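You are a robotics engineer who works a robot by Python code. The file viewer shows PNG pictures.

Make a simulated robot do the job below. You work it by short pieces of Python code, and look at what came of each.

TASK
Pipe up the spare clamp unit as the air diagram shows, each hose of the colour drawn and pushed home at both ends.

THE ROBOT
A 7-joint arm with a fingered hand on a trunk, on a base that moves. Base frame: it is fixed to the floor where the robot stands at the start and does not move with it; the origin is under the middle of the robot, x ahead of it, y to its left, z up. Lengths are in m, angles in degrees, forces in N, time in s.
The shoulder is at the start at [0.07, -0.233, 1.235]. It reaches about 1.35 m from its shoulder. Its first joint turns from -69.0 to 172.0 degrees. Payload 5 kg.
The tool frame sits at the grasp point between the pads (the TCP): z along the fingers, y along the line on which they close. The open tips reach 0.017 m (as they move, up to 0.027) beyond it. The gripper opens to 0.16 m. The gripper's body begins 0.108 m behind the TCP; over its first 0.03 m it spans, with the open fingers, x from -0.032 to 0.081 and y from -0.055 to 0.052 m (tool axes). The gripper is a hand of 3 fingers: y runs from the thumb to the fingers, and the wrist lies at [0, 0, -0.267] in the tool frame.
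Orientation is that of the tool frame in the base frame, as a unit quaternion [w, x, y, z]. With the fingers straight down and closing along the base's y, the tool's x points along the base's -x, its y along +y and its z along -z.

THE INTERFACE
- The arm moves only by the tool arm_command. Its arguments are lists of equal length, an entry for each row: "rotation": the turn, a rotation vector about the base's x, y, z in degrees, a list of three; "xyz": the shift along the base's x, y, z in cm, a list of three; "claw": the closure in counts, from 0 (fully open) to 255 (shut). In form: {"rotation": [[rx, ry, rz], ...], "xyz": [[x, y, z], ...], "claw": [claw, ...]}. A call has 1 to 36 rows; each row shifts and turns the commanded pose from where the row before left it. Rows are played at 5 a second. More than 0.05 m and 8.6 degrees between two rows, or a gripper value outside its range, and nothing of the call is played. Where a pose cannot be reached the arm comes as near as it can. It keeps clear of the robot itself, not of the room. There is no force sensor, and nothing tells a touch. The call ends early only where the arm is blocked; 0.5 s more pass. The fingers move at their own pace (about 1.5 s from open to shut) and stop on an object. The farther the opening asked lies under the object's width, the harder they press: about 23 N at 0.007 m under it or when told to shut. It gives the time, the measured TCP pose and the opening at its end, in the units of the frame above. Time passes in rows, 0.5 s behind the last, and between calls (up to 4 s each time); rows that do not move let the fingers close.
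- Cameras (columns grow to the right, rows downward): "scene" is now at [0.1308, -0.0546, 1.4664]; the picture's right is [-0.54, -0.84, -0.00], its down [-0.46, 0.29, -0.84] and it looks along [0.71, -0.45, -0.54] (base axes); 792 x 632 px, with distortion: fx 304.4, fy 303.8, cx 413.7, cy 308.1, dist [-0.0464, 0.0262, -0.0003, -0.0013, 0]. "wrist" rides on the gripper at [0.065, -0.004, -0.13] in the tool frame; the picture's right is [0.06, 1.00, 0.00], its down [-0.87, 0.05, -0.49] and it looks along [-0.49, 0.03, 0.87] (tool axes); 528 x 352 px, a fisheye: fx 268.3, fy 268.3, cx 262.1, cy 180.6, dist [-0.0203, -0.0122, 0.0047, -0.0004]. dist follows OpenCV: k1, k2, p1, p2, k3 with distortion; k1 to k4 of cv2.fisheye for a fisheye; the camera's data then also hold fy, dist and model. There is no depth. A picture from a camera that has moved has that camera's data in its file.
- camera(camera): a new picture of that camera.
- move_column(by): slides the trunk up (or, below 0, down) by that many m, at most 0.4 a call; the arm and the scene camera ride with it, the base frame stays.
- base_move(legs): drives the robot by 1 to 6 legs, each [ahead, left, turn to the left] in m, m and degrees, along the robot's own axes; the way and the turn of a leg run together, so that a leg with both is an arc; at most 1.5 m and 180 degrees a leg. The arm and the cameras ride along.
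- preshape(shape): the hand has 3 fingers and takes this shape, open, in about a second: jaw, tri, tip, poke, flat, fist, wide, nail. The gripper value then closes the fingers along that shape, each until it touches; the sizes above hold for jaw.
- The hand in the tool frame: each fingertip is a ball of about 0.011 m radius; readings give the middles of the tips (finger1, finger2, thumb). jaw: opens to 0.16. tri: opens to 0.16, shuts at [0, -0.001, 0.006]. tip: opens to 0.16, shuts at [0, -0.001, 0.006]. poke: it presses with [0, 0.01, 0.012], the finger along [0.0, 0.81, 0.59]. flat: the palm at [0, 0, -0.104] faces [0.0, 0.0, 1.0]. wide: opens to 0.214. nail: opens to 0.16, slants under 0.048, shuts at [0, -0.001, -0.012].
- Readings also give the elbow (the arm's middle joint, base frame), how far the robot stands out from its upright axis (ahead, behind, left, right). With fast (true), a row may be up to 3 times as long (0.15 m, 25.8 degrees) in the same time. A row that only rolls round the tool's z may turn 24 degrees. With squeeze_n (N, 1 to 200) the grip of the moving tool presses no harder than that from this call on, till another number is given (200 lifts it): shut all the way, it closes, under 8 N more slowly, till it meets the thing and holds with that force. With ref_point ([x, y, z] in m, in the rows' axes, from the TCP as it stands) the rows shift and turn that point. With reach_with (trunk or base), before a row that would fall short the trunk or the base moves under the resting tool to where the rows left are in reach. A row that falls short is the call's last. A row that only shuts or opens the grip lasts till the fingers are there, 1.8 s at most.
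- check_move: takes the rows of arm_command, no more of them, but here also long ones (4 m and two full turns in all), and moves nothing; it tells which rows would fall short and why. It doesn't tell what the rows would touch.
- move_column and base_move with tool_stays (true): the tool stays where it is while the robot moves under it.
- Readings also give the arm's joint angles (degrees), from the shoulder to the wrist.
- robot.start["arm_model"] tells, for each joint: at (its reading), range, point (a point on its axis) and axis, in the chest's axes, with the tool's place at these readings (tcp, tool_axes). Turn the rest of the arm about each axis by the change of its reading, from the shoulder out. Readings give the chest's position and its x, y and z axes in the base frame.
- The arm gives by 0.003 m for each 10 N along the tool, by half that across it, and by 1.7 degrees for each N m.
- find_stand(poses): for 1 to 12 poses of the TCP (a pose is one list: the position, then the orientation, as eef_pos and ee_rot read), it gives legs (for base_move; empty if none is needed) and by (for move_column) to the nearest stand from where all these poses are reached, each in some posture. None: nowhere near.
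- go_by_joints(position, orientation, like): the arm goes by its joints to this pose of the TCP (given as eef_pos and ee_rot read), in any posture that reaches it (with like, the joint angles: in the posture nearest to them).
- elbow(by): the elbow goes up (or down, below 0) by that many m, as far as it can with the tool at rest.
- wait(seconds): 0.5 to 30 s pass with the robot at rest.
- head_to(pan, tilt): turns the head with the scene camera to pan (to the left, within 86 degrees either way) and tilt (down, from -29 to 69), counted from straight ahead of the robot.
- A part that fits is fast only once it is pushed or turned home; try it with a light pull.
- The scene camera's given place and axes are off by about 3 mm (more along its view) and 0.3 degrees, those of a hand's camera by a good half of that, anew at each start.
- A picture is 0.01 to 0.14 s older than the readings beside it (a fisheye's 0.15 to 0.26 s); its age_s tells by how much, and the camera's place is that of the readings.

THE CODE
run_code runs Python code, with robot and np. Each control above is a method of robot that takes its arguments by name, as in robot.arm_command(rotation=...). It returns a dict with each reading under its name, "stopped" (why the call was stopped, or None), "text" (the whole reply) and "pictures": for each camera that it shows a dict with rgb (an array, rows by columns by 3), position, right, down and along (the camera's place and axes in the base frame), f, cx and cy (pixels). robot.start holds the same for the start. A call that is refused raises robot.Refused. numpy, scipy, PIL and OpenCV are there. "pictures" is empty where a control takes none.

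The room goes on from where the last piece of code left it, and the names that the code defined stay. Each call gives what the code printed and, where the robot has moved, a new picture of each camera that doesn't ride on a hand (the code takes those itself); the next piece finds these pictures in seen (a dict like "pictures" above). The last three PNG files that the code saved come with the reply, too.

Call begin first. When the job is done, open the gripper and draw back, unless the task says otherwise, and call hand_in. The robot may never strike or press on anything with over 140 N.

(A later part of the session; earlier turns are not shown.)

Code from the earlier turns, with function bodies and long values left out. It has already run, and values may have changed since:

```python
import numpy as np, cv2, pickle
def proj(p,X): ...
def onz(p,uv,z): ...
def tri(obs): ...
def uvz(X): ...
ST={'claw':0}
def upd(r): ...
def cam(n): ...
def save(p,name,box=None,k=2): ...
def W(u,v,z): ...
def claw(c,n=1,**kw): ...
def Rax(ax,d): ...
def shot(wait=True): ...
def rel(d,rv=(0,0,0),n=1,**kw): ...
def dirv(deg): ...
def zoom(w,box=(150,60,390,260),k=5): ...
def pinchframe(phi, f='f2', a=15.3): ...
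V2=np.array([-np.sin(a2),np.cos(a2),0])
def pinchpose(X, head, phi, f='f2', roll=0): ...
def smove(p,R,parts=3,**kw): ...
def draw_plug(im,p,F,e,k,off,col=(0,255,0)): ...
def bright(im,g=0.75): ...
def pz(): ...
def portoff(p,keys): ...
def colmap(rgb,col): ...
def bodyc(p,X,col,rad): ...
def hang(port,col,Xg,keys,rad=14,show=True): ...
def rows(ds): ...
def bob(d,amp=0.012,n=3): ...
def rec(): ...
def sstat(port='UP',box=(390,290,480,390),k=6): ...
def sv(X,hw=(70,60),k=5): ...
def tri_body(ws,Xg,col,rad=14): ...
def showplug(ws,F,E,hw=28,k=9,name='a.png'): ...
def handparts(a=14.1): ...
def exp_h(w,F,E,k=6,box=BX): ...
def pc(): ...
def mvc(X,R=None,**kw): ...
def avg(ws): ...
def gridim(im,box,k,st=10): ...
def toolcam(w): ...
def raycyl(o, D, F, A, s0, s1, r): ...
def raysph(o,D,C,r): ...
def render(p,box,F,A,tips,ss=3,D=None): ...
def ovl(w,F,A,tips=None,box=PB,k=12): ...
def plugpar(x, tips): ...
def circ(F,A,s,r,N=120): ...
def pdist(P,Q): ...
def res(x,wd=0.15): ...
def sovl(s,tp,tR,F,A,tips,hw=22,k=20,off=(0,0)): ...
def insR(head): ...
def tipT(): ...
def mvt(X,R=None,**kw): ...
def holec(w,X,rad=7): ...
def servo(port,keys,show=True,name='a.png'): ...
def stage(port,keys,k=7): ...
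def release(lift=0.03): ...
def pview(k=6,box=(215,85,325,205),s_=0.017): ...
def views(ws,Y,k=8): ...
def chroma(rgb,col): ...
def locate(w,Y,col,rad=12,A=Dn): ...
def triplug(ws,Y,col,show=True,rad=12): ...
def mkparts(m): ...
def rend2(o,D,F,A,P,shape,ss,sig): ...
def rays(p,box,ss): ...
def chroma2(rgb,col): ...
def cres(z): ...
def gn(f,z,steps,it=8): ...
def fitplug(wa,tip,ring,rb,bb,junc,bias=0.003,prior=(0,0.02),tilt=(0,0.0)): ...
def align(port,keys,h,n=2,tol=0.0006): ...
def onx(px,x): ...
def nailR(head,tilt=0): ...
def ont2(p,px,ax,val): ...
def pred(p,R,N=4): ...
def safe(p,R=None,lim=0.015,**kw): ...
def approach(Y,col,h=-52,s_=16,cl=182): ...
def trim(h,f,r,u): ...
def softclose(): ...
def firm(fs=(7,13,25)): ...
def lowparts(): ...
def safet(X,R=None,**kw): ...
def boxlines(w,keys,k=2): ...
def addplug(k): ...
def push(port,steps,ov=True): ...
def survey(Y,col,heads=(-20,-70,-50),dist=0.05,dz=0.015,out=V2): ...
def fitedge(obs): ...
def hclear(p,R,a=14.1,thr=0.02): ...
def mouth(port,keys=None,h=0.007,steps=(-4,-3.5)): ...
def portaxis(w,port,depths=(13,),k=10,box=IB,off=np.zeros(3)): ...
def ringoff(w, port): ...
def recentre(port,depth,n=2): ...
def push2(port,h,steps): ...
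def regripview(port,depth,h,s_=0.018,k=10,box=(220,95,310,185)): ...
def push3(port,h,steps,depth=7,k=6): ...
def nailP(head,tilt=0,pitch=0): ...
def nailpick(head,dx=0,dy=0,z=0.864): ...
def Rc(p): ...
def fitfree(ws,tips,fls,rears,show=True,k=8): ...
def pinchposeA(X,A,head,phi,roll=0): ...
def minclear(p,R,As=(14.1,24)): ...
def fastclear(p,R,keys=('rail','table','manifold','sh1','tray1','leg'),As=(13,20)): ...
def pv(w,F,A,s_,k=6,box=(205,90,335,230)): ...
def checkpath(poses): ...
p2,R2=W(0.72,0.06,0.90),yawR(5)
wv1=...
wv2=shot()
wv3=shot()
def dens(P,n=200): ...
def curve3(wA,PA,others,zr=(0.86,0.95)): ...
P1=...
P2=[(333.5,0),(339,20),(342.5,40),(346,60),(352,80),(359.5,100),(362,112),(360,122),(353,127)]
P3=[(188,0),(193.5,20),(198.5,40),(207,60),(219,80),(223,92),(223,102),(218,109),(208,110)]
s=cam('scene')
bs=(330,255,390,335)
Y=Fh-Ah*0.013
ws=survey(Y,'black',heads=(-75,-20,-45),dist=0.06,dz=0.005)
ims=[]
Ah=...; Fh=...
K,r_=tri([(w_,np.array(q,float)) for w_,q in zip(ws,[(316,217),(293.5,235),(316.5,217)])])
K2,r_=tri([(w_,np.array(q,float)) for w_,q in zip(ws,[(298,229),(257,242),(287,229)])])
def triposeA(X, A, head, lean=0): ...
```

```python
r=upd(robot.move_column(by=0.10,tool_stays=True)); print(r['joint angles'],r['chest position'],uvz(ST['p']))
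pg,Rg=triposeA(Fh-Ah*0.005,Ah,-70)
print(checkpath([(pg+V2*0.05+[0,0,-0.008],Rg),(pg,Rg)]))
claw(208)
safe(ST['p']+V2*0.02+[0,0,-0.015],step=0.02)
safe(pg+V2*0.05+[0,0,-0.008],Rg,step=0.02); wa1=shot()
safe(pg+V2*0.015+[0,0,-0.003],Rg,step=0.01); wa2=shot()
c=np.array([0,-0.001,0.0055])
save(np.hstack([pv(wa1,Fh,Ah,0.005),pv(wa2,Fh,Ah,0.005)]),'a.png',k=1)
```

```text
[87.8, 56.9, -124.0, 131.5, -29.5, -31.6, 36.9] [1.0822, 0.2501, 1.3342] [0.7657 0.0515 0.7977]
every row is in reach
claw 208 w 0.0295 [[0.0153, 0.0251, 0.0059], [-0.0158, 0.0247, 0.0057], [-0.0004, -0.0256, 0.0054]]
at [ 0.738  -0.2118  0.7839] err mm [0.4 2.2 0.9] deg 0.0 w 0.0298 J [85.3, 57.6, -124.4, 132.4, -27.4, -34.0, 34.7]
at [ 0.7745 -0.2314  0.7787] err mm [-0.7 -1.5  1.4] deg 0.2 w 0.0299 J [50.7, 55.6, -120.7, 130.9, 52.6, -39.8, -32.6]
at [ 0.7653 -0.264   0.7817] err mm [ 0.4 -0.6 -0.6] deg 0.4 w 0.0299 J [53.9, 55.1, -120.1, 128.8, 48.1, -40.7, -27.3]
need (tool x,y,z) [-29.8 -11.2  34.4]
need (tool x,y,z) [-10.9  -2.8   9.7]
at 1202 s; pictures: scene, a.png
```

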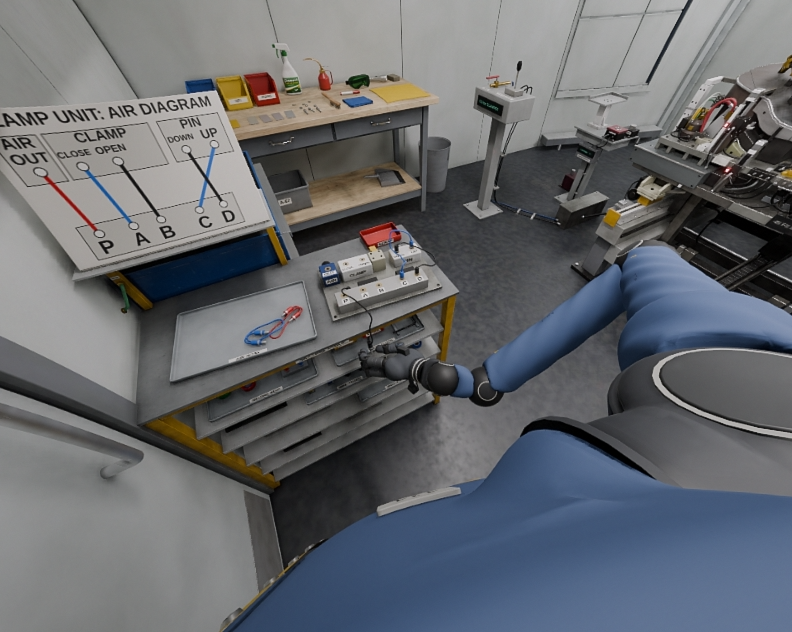

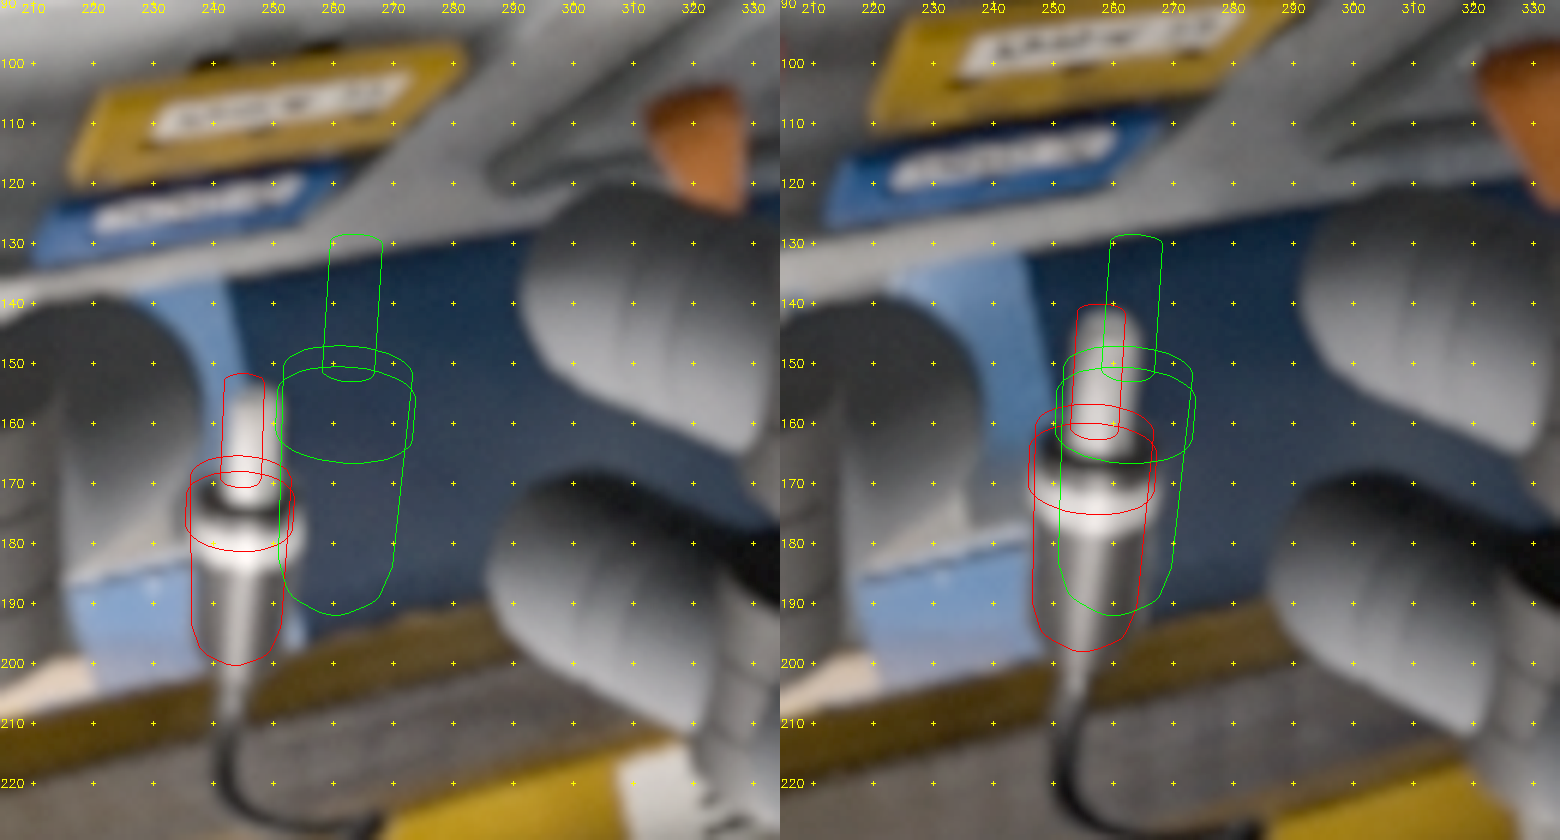

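```python
safe(pg+Rg@np.array([-0.001,0.0005,-0.001]),Rg,step=0.005); wa1=shot()
claw(226); claw(255,n=2,squeeze_n=4); wa2=shot()
claw(255,n=2,squeeze_n=9); wa3=shot()
bx=(215,110,320,230)
save(np.hstack([pv(w_,Fh,Ah,0.005,k=5,box=bx) for w_ in (wa1,wa2,wa3)]),'a.png',k=1)
```

```text
pred {'h_rail': 0.011} [  56.   55. -120.  128.   44.  -41.  -23.]
at [ 0.76   -0.2759  0.787 ] err mm [-0.7  1.4  0.3] deg 0.5 w 0.0299 J [55.6, 55.4, -119.4, 128.4, 44.6, -41.4, -23.9]
claw 226 w 0.0202 [[0.0152, 0.018, 0.0055], [-0.0145, 0.0194, 0.0059], [-0.0001, -0.0198, 0.0037]]
claw 255 w 0.0069 [[0.0154, 0.0126, 0.006], [-0.0149, 0.0148, 0.0069], [0.0, -0.0167, 0.0054]]
claw 255 w 0.0072 [[0.0148, 0.0117, 0.0052], [-0.0153, 0.0142, 0.0056], [0.0, -0.0167, 0.0054]]
need (tool x,y,z) [-0.2  0.4  1. ]
need (tool x,y,z) [-0.2  0.3  1. ]
need (tool x,y,z) [-0.3  0.4  0.9]
at 1208 s; pictures: scene, a.png
```

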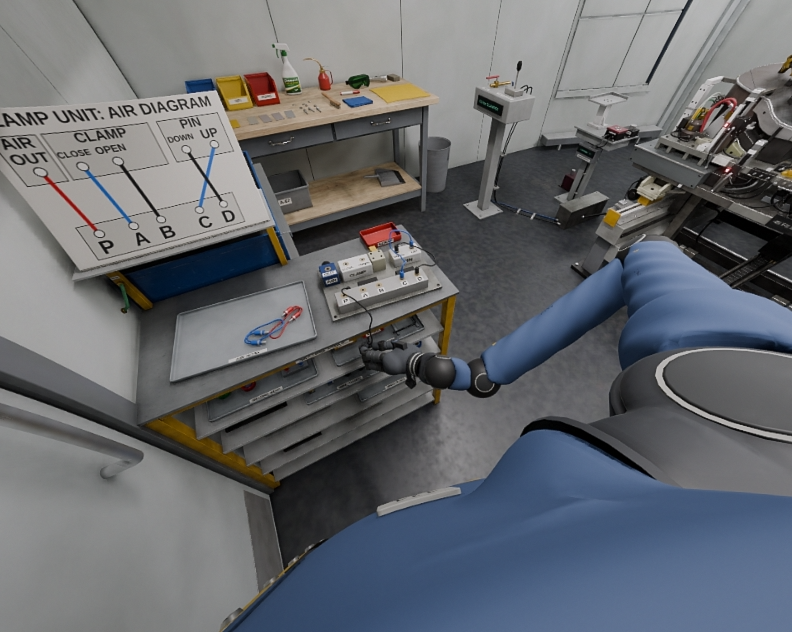

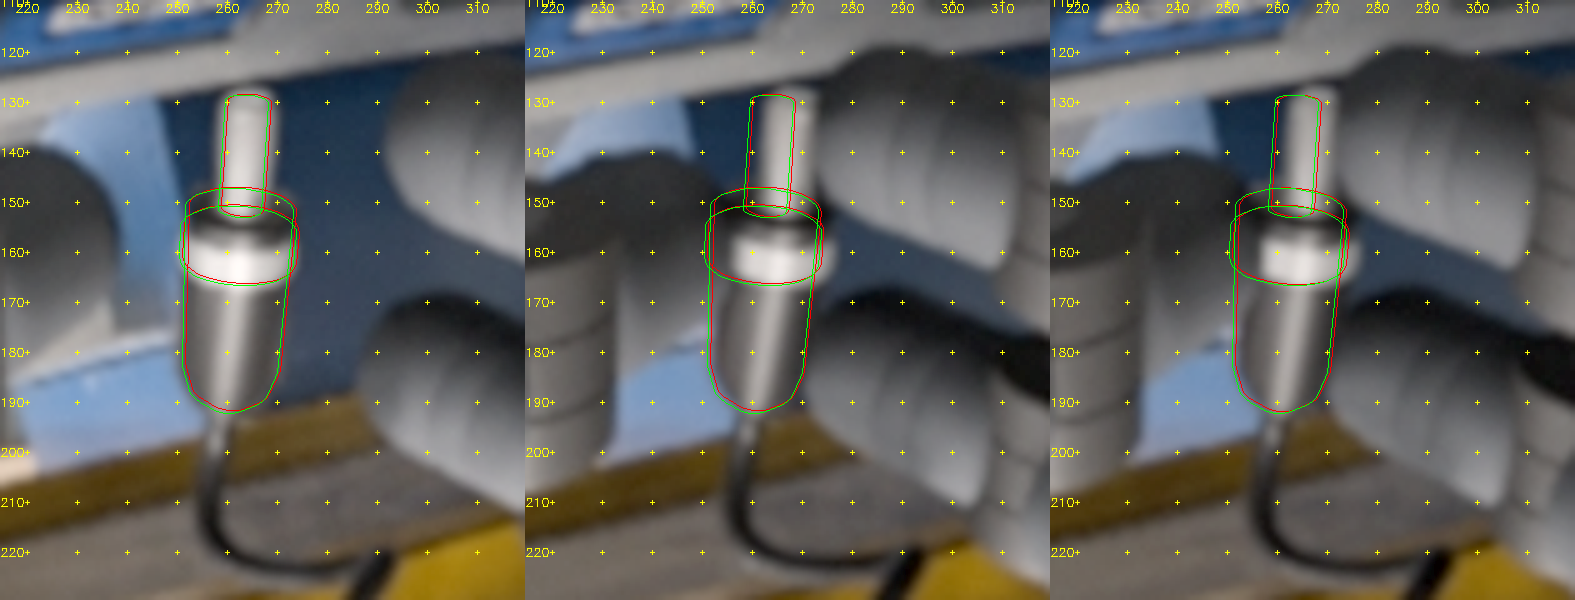

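```python
X0=pc(); ims=[]; ims2=[]
def snap():
    w=shot(); s=cam('scene'); q=proj(s,W(0.81,-0.05,0.86)).astype(int); return zoom(s,(q[0]-30,q[1]-42,q[0]+35,q[1]+58),7),bright(zoom(w,(205,150,335,310),3.5),0.7)
for dz,tl in ((-0.015,22),(-0.03,11),(-0.045,3)):
    A_=-np.cos(np.radians(tl))*np.array([0,0,1.])+np.sin(np.radians(tl))*V2
    p_,R_=triposeA(X0+[0,0,dz]-V2*0.003*(33-tl)/30,A_,-70); safe(p_,R_,step=0.005,astep=3); a,b=snap(); ims.append(a); ims2.append(b)
save(np.hstack(ims),'a.png',k=1); save(np.hstack(ims2),'b.png',k=1); print(ST['r']['fingertips'])
```

```text
pred {'h_rail': 0.014} [  47.   50. -118.  124.   63.  -37.  -46.]
at [ 0.76   -0.2765  0.7698] err mm [-0.4 -0.1 -1.4] deg 0.4 w 0.0063 J [47.4, 50.2, -118.6, 124.5, 64.3, -37.4, -47.8]
Traceback (most recent call last):
  File "code235", line 6, in <module>
    p_,R_=triposeA(X0+[0,0,dz]-V2*0.003*(33-tl)/30,A_,-70); safe(p_,R_,step=0.005,astep=3); a,b=snap(); ims.append(a); ims2.append(b)
                                                                                                ~~~~^^
  File "code235", line 3, in snap
    w=shot(); s=cam('scene'); q=proj(s,W(0.81,-0.05,0.86)).astype(int); return zoom(s,(q[0]-30,q[1]-42,q[0]+35,q[1]+58),7),bright(zoom(w,(205,150,335,310),3.5),0.7)
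                                                                                                                                  ~~~~^^^^^^^^^^^^^^^^^^^^^^^^^
  File "code21", line 26, in zoom
    return np.array(Image.fromarray(w['rgb'][box[1]:box[3],box[0]:box[2]]).resize(((box[2]-box[0])*k,(box[3]-box[1])*k),Image.BICUBIC))
                    ~~~~~~~~~~~~~~~~~~~~~~~~~~~~~~~~~~~~~~~~~~~~~~~~~~~~~~~~~~~~~^^^^^^^^^^^^^^^^^^^^^^^^^^^^^^^^^^^^^^^^^^^^^^^^^^^^^
TypeError: 'float' object cannot be interpreted as an integer
at 1210 s; pictures: scene
```

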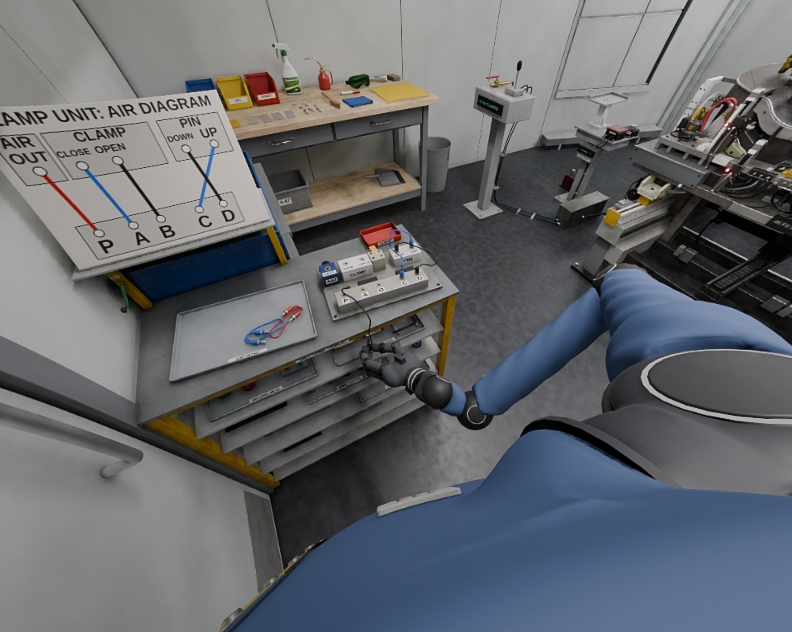

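```python
def snap():
    w=shot(); s=cam('scene'); q=proj(s,W(0.81,-0.05,0.86)).astype(int); return zoom(s,(q[0]-30,q[1]-42,q[0]+35,q[1]+58),7),bright(zoom(w,(205,150,335,310),4),0.7)
a,b=snap(); ims=[a]; ims2=[b]
for dz,tl in ((-0.03,14),(-0.045,8)):
    A_=-np.cos(np.radians(tl))*np.array([0,0,1.])+np.sin(np.radians(tl))*V2
    p_,R_=triposeA(X0+[0,0,dz]-V2*0.003*(33-tl)/30,A_,-70); t_=checkpath([(p_,R_)])
    if 'every' not in t_: print(t_); break
    safe(p_,R_,step=0.005,astep=3); a,b=snap(); ims.append(a); ims2.append(b)
save(np.hstack(ims),'a.png',k=1); save(np.hstack(ims2),'b.png',k=1); print(ST['r']['fingertips'])
```

```text
at [ 0.7616 -0.2767  0.7562] err mm [1.3 0.3 0.7] deg 0.6 w 0.0064 J [40.5, 48.1, -114.8, 119.4, 69.9, -28.7, -53.2]
at [ 0.7592 -0.2785  0.74  ] err mm [-1.  -1.1  0.1] deg 0.2 w 0.0064 J [31.8, 46.9, -106.4, 114.3, 70.3, -20.1, -56.0]
[[0.0149, 0.0118, 0.0054], [-0.0154, 0.0156, 0.006], [-0.0001, -0.0144, 0.0048]]
at 1213 s; pictures: scene, a.png, b.png
```

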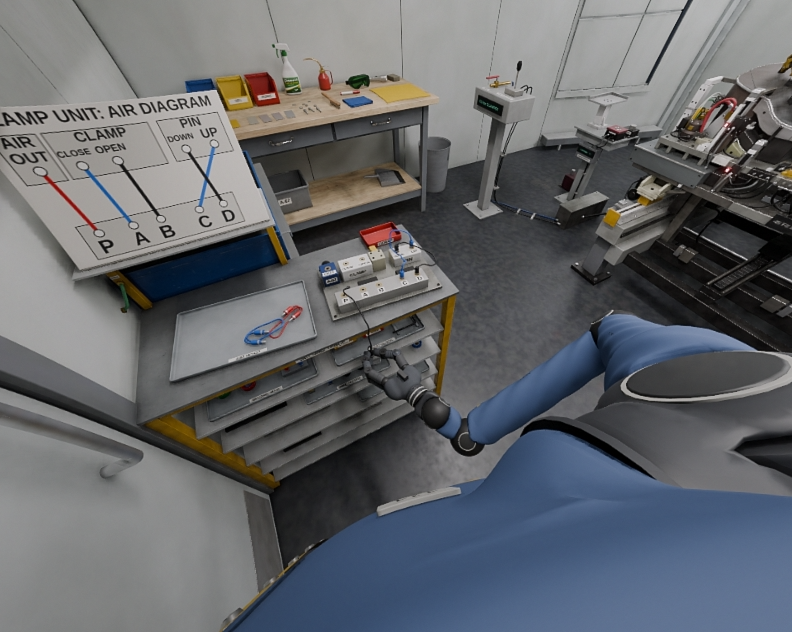

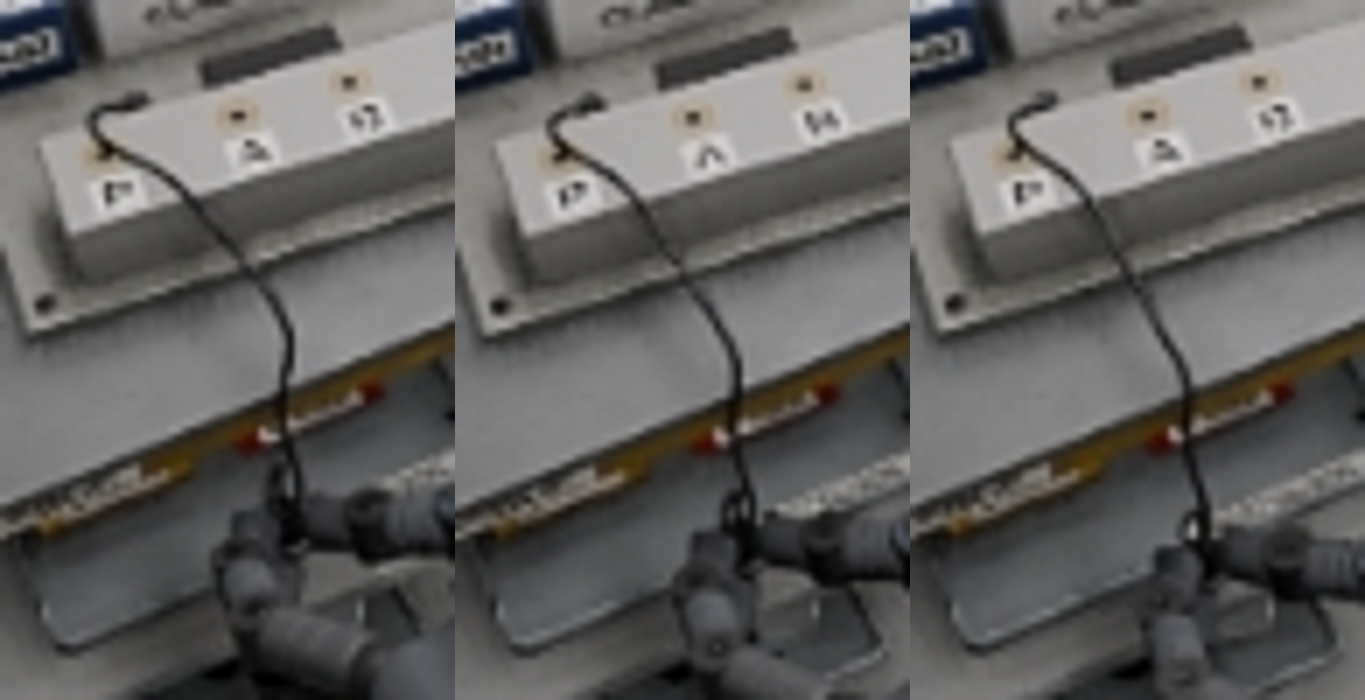

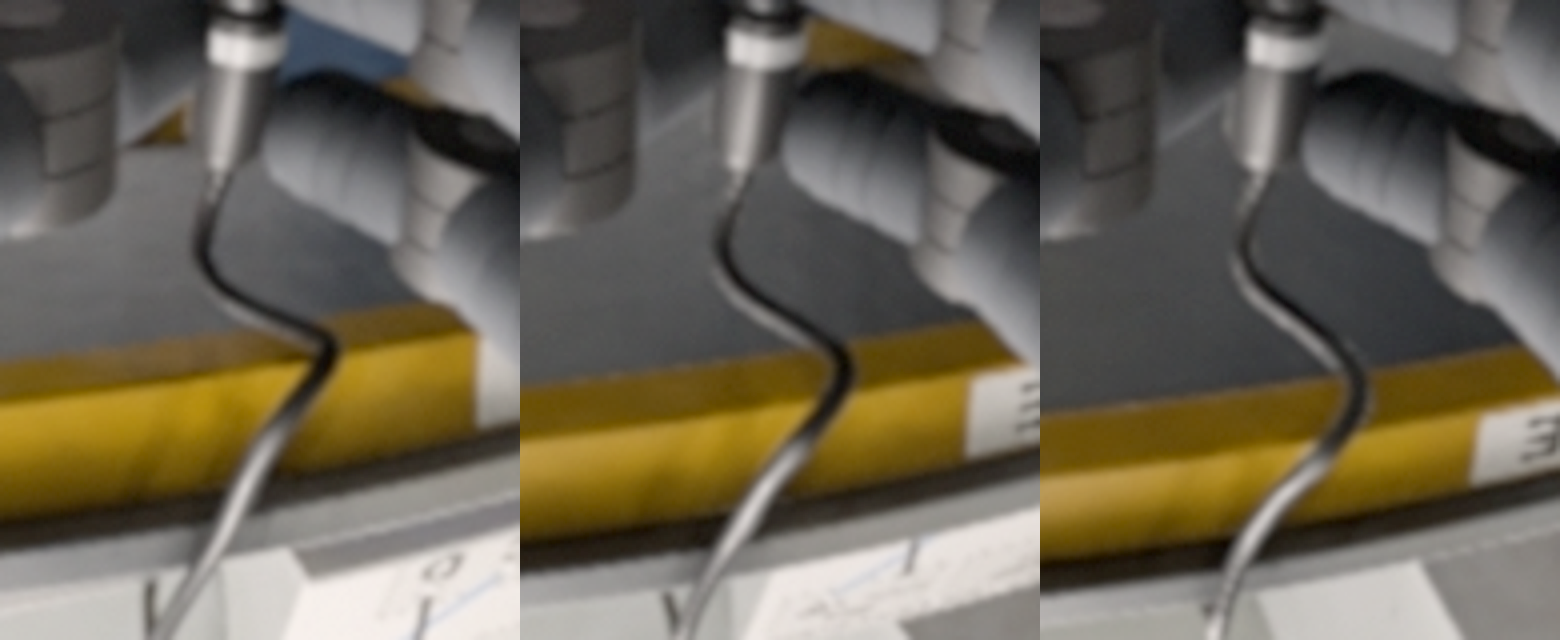

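```python
ims=[]; ims2=[]
for dz,tl in ((-0.053,4),(-0.061,0)):
    A_=-np.cos(np.radians(tl))*np.array([0,0,1.])+np.sin(np.radians(tl))*V2
    p_,R_=triposeA(X0+[0,0,dz]-V2*0.003*(33-tl)/30,A_,-70); t_=checkpath([(p_,R_)]); print(fastclear(p_,R_,As=(14,32)))
    if 'every' not in t_: print(t_); break
    safe(p_,R_,step=0.005,astep=3); a,b=snap(); ims.append(a); ims2.append(b)
save(np.hstack(ims),'a.png',k=1); save(np.hstack(ims2),'b.png',k=1); print(ST['r']['fingertips'])
```

```text
30.391227016147862
at [ 0.7611 -0.2765  0.7307] err mm [ 1.   1.3 -0.8] deg 0.4 w 0.0064 J [27.5, 45.8, -102.5, 110.7, 70.6, -13.9, -57.2]
23.005287385727833
at [ 0.7591 -0.2794  0.7247] err mm [-0.9 -1.2  1.6] deg 0.3 w 0.0064 J [23.8, 44.8, -98.3, 107.7, 70.1, -8.9, -57.4]
[[0.0149, 0.0118, 0.0054], [-0.0154, 0.0156, 0.006], [-0.0001, -0.0144, 0.0048]]
at 1216 s; pictures: scene, a.png, b.png
```

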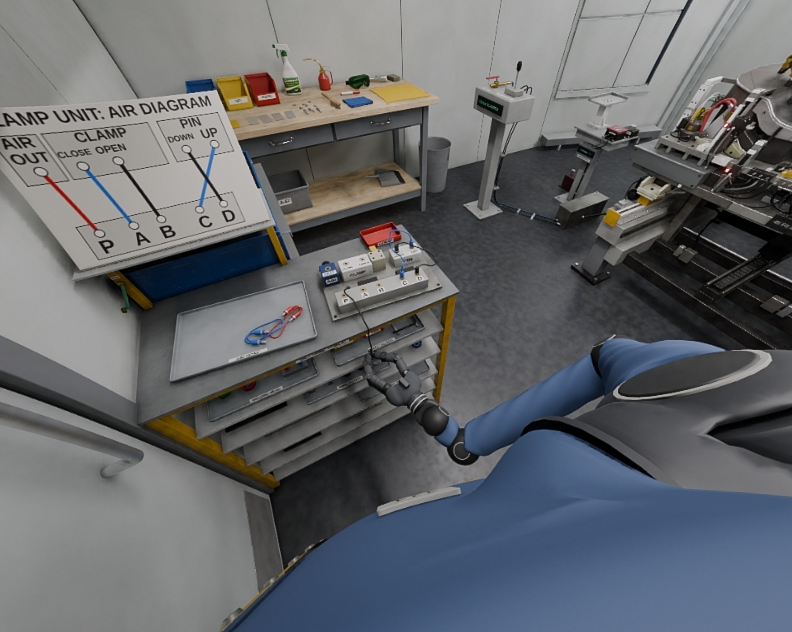

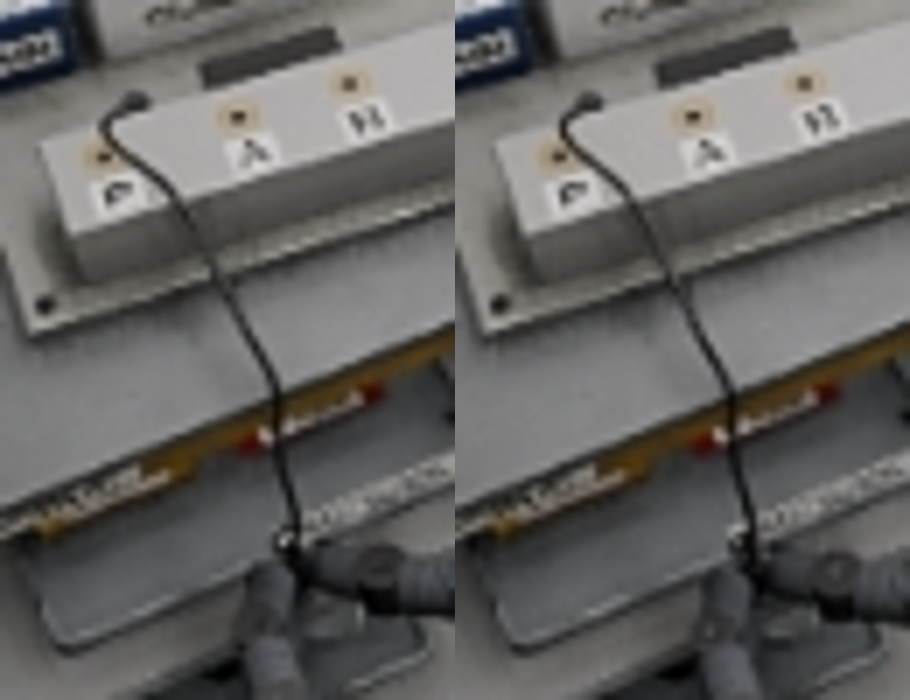

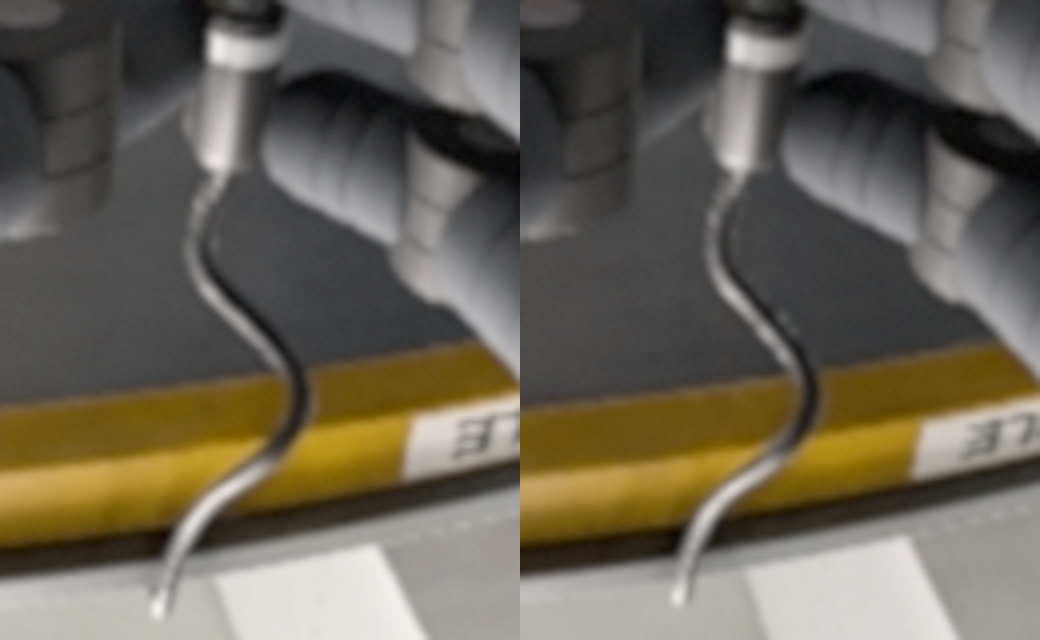

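```python
rel([0,0,0.004],n=2); claw(226); claw(200); robot.wait(seconds=2); a,b=snap(); wr=shot()
safe(ST['p']+V2*0.05,step=0.01); wr2=shot(); s=cam('scene')
save(np.hstack([a,cv2.resize(b,(569,700))]),'a.png',k=1)
bx=(205,130,335,290); save(np.hstack([gridim(bright(zoom(w_,bx,6),0.7),bx,6) for w_ in (wr,wr2)]),'b.png',k=1)
```

```text
claw 226 w 0.017 [[0.0147, 0.0188, 0.0058], [-0.0148, 0.0193, 0.006], [0.0006, -0.0201, 0.0057]]
claw 200 w 0.0327 [[0.0149, 0.027, 0.0062], [-0.0144, 0.0277, 0.0061], [0.0012, -0.0296, 0.0049]]
at [ 0.7745 -0.2305  0.7278] err mm [-1.4  0.   1.2] deg 0.1 w 0.033 J [17.7, 46.1, -95.7, 111.2, 70.7, -5.5, -61.5]
at 1224 s; pictures: scene, a.png, b.png
```

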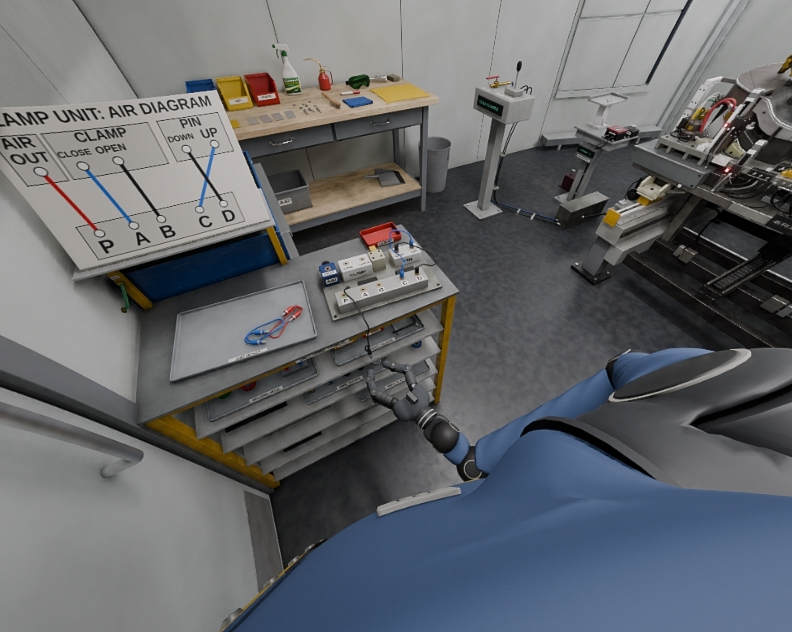

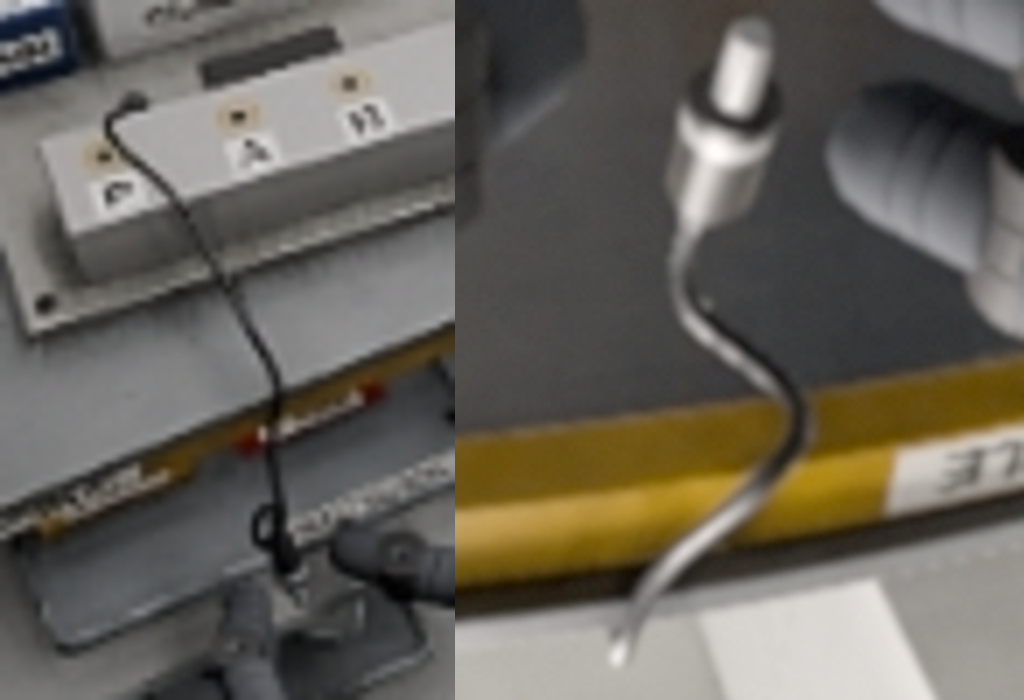

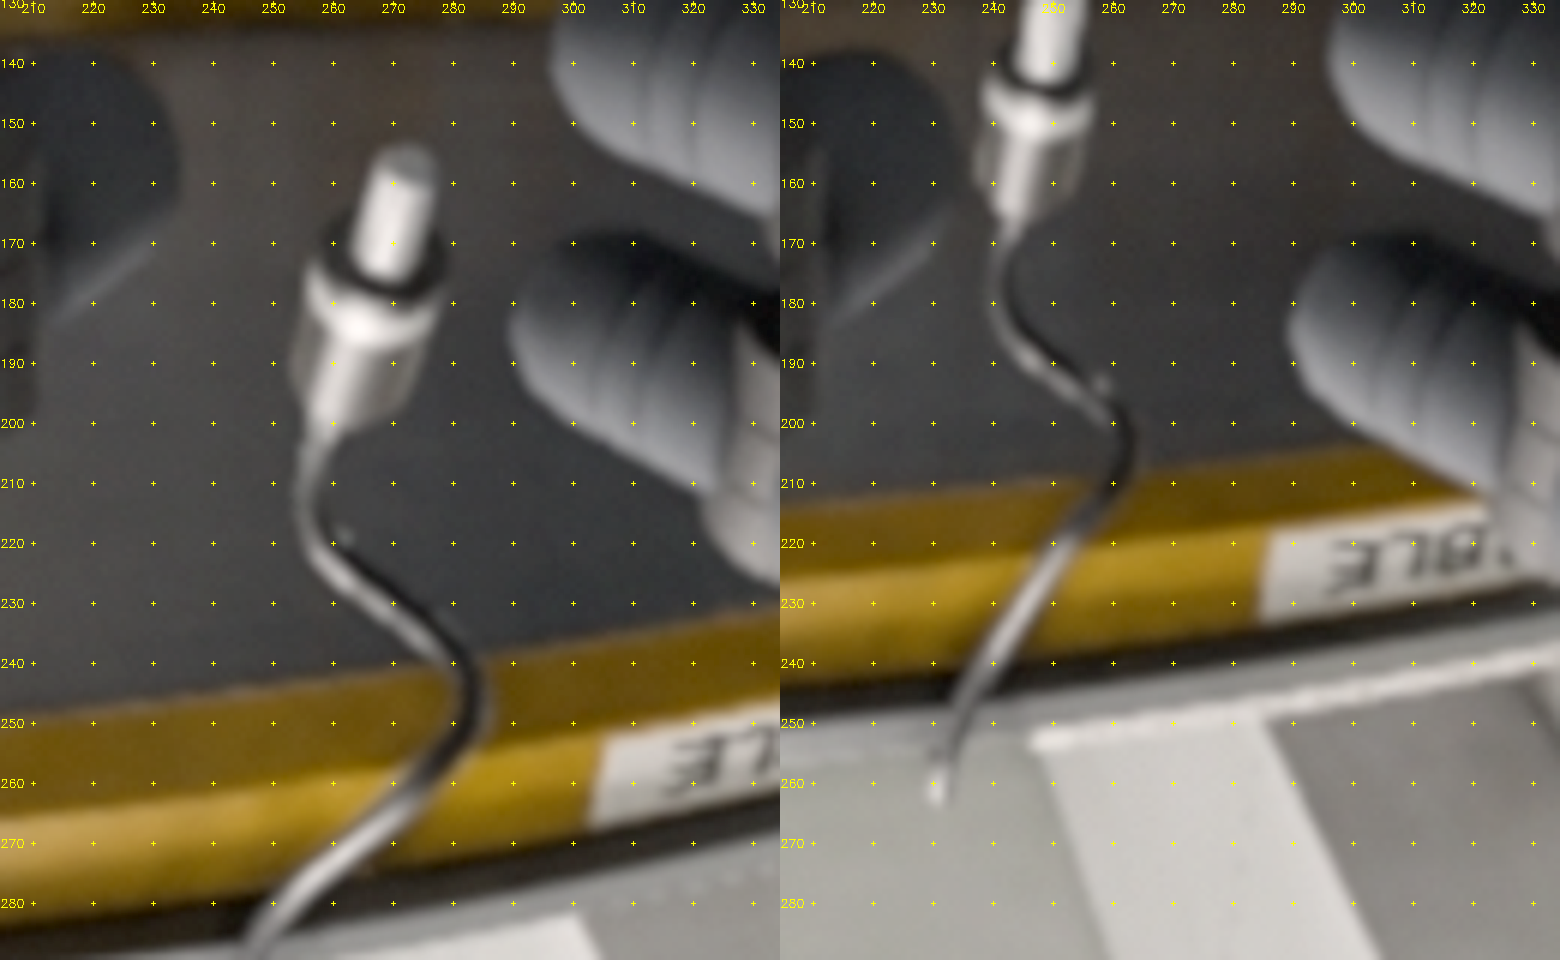

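```python
PHI=30; c,e,l,n=pinchframe(PHI,'f1')
Y=W(0.807,0.008,0.745)
p_,R_=pinchpose(W(0.78,0.075,0.755),-60,30,'f1'); t_=checkpath([(p_,R_)]); print(t_)
assert 'every' in t_
claw(188,squeeze_n=4)
smove(p_,R_,parts=3,step=0.02,astep=5)
ws=survey(Y,'black',heads=(-75,-20,-45),dist=0.06,dz=0.012)
def showws(ws,Y,F=None,A=None,k=7):
    ims=[]
    for w_ in ws:
        q=proj(w_,Y).astype(int); box=(q[0]-40,q[1]-45,q[0]+40,q[1]+70); im=bright(zoom(w_,box,k),0.6)
        if F is not None: draw_plug(im,w_,F,A,k,box[:2])
        ims.append(gridim(im,box,k))
    save(np.hstack(ims),'a.png',k=1)
showws(ws,Y)
```

```text
every row is in reach
claw 188 w 0.04 [[0.015, 0.0314, 0.0061], [-0.0146, 0.0304, 0.0072], [0.0002, -0.0323, 0.0052]]
at [ 0.7654 -0.2266  0.7387] err mm [-1.3  0.4 -0.9] deg 0.2 w 0.0404 J [22.1, 52.2, -94.5, 124.3, 59.5, -30.2, -56.2]
at [ 0.7594 -0.2251  0.751 ] err mm [ 0.7 -1.7 -0.3] deg 0.4 w 0.0404 J [33.8, 58.4, -92.8, 132.4, 28.3, -54.5, -25.8]
at [ 0.7485 -0.22    0.7636] err mm [-2.3 -0.1  0.5] deg 0.6 w 0.0404 J [54.6, 57.4, -89.2, 132.0, -44.8, -47.8, 46.6]
at [ 0.7595 -0.2313  0.7656] err mm [2.2 0.4 0.5] deg 0.1 w 0.0408 J [57.8, 49.6, -90.9, 132.3, -60.9, -58.1, 77.6]
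at [ 0.7179 -0.2239  0.7645] err mm [-0.4  0.5 -0.6] deg 0.3 w 0.0408 J [59.5, 62.8, -88.5, 123.5, -44.9, -15.2, 5.1]
at [ 0.7292 -0.2369  0.7647] err mm [ 0.7  0.7 -0.4] deg 0.4 w 0.0408 J [57.1, 60.3, -88.4, 128.1, -43.2, -34.0, 29.6]
at 1235 s; pictures: scene, a.png
```

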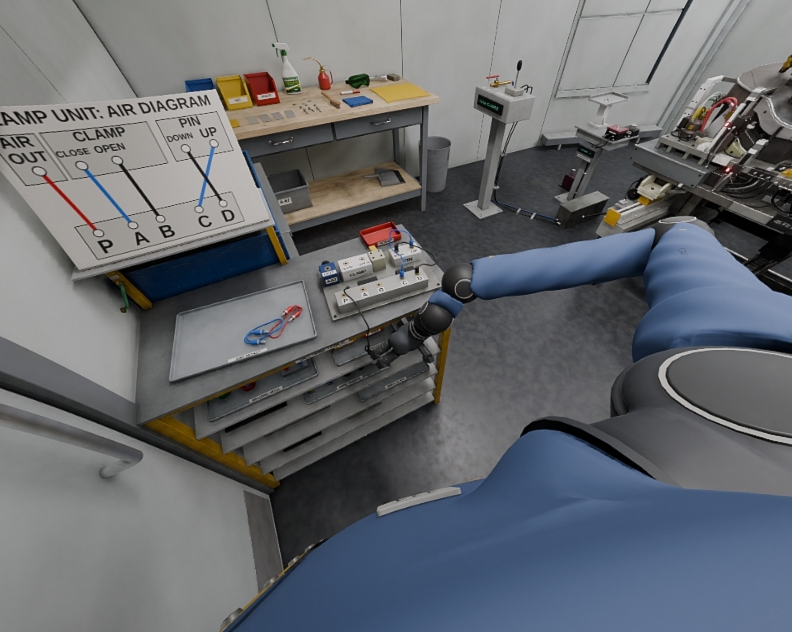

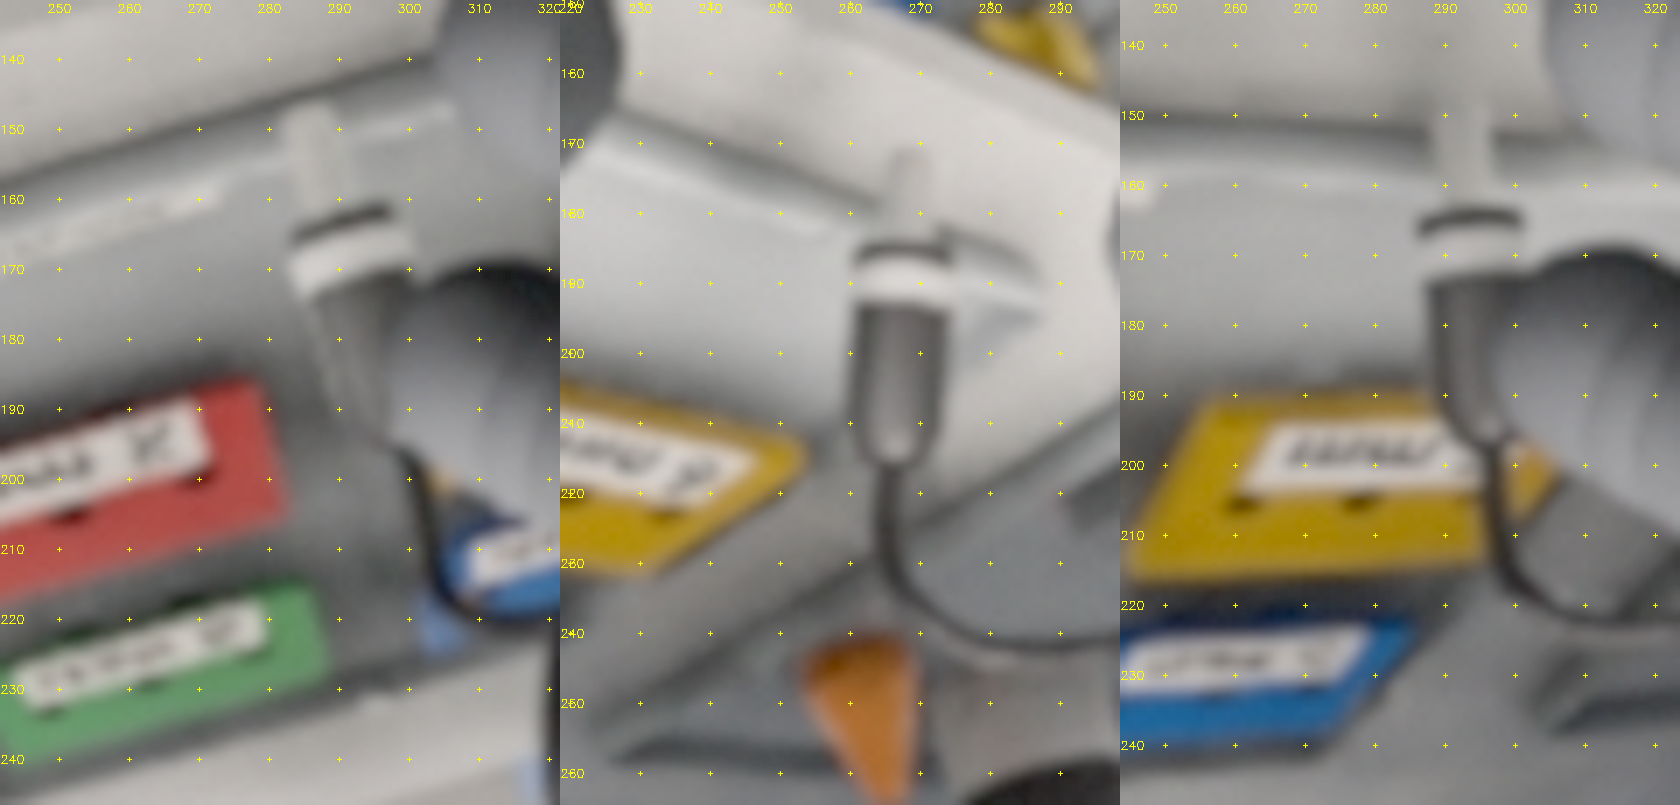

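```python
Fh,Ah=fitfree(ws,[(285.5,147),(268.5,171.5),(292,148)],[(290,163.5),(267.7,186),(293.5,165)],[(298.5,195.5),(266,215.5),(296,197.5)])
def searchpinch(Fh,Ah,s_=0.017,phis=(20,30,35,40,45,50,55,60,65),heads=range(-120,-19,10),rolls=(-15,-8,0,8,15),As=(13,22)):
  for phi in phis:
    out=[]
    for head in heads:
      for roll in rolls:
        p_,R_=pinchposeA(Fh-Ah*s_,Ah,head,phi,roll); out.append((round(float(fastclear(p_,R_,('rail','table','sh1','tray1','manifold'),As)),1),head,roll))
    print(phi,sorted(out)[::-1][:4],'roll0',sorted([o for o in out if o[2]==0])[::-1][:2])
searchpinch(Fh,Ah)
save(ws[-1]['rgb'],'b.png',k=2)
```

```text
T [0.8152 0.019  0.7233] [array([-0.4, -1.2]), array([ 0.5, -0.9]), array([-0.2,  2.3])] 
F [0.815  0.0139 0.7363] [array([-0.4, -1.2]), array([ 0.4, -0.3]), array([-0.2,  1.7])] 
B [0.8146 0.0044 0.7605] [array([-0.3, -1.1]), array([ 0.3, -0.3]), array([-0.1,  1.5])] 0.039940365521175206
F [0.8149 0.0142 0.7363] [ 0.8136 -0.0484  0.7363] A [ 0.0049  0.3814 -0.9244] tilt 22.422280397161718 rms 0.7720779157729413
20 [(-11.7, -120, -15), (-11.8, -120, -8), (-13.6, -20, -8), (-14.6, -60, -15)] roll0 [(-15.1, -120, 0), (-15.4, -20, 0)]
30 [(-7.4, -50, -15), (-10.6, -60, -15), (-11.2, -50, -8), (-13.9, -40, -15)] roll0 [(-15.7, -30, 0), (-15.7, -40, 0)]
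35 [(-2.9, -50, -15), (-6.0, -60, -15), (-7.0, -50, -8), (-9.2, -40, -15)] roll0 [(-13.7, -50, 0), (-15.0, -90, 0)]
40 [(0.7, -50, -15), (-2.7, -60, -15), (-4.8, -40, -15), (-5.2, -50, -8)] roll0 [(-9.2, -50, 0), (-9.7, -40, 0)]
45 [(0.4, -60, -15), (-2.3, -50, -15), (-3.2, -50, -8), (-4.5, -70, -15)] roll0 [(-6.2, -50, 0), (-10.2, -60, 0)]
50 [(3.9, -60, -15), (3.0, -50, -15), (1.3, -50, -8), (-1.0, -60, -8)] roll0 [(-3.0, -50, 0), (-6.5, -60, 0)]
55 [(9.9, -50, -15), (8.7, -60, -15), (7.8, -50, -8), (3.9, -60, -8)] roll0 [(1.3, -50, 0), (-1.6, -60, 0)]
60 [(13.5, -50, -15), (11.8, -60, -15), (8.3, -50, -8), (8.1, -60, -8)] roll0 [(4.7, -50, 0), (3.5, -60, 0)]
65 [(15.4, -50, -15), (14.7, -40, -15), (12.8, -60, -15), (11.8, -70, -15)] roll0 [(5.2, -70, 0), (4.5, -60, 0)]
at 1235 s; pictures: a.png, b.png
```

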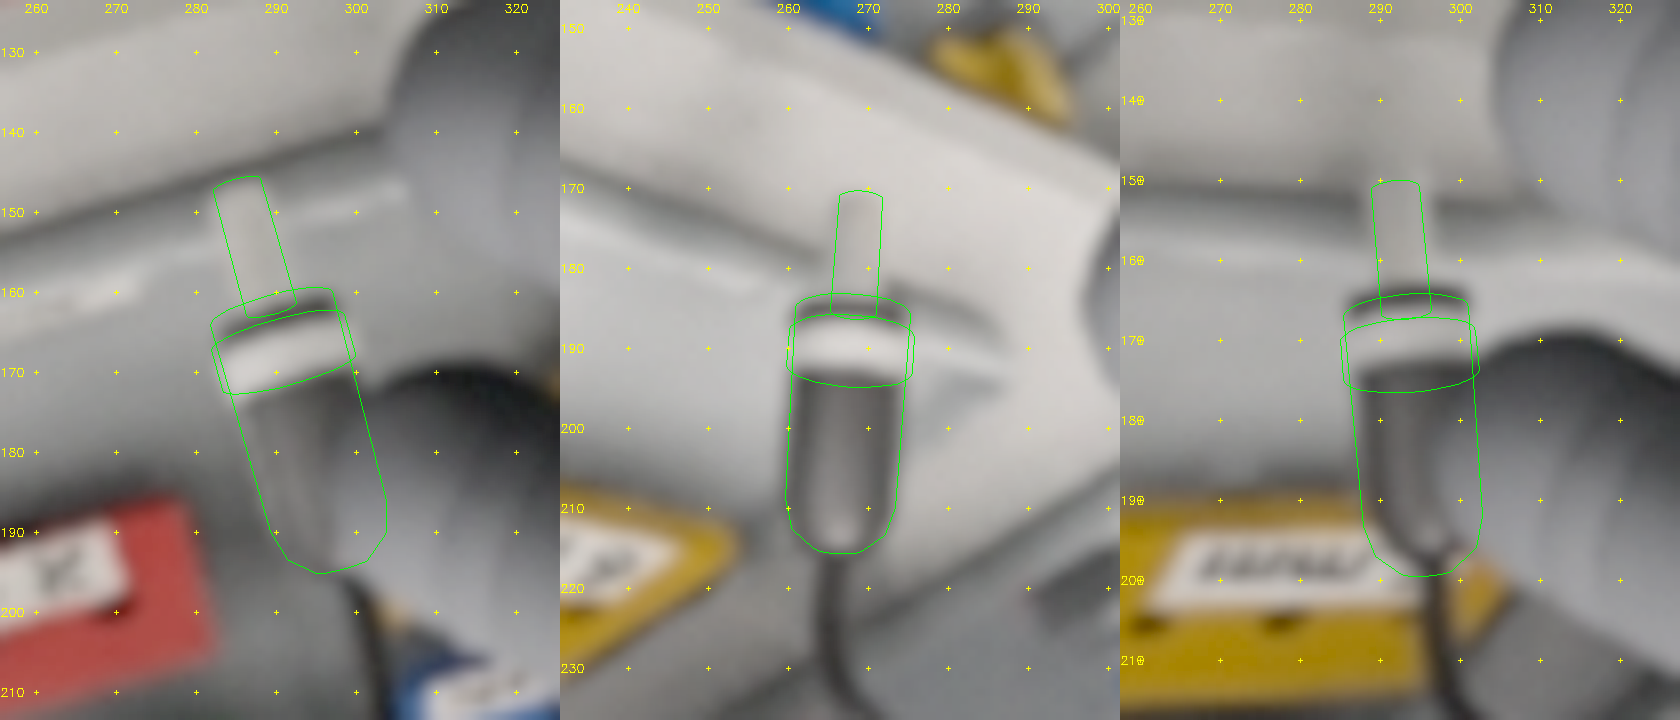

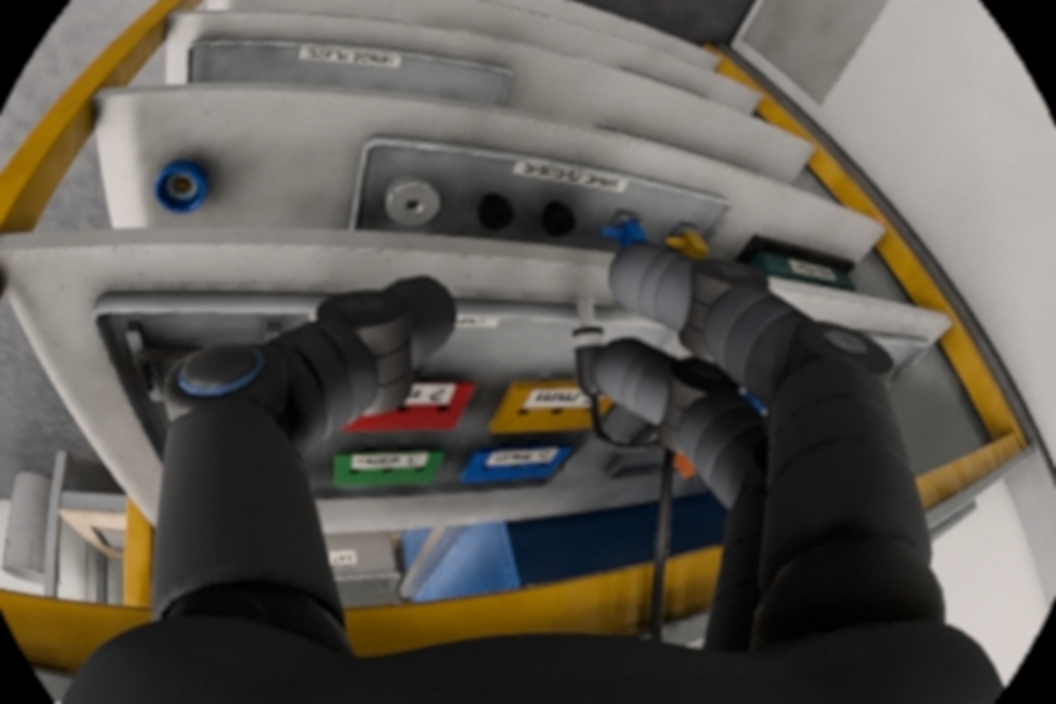

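```python
ims=[]
for w_ in ws:
    q=proj(w_,Fh).astype(int); box=(q[0]-25,q[1]+10,q[0]+70,q[1]+150); ims.append(gridim(bright(zoom(w_,box,6),0.55),box,6))
save(np.hstack(ims),'a.png',k=1)
```

```text
at 1235 s; pictures: a.png
```

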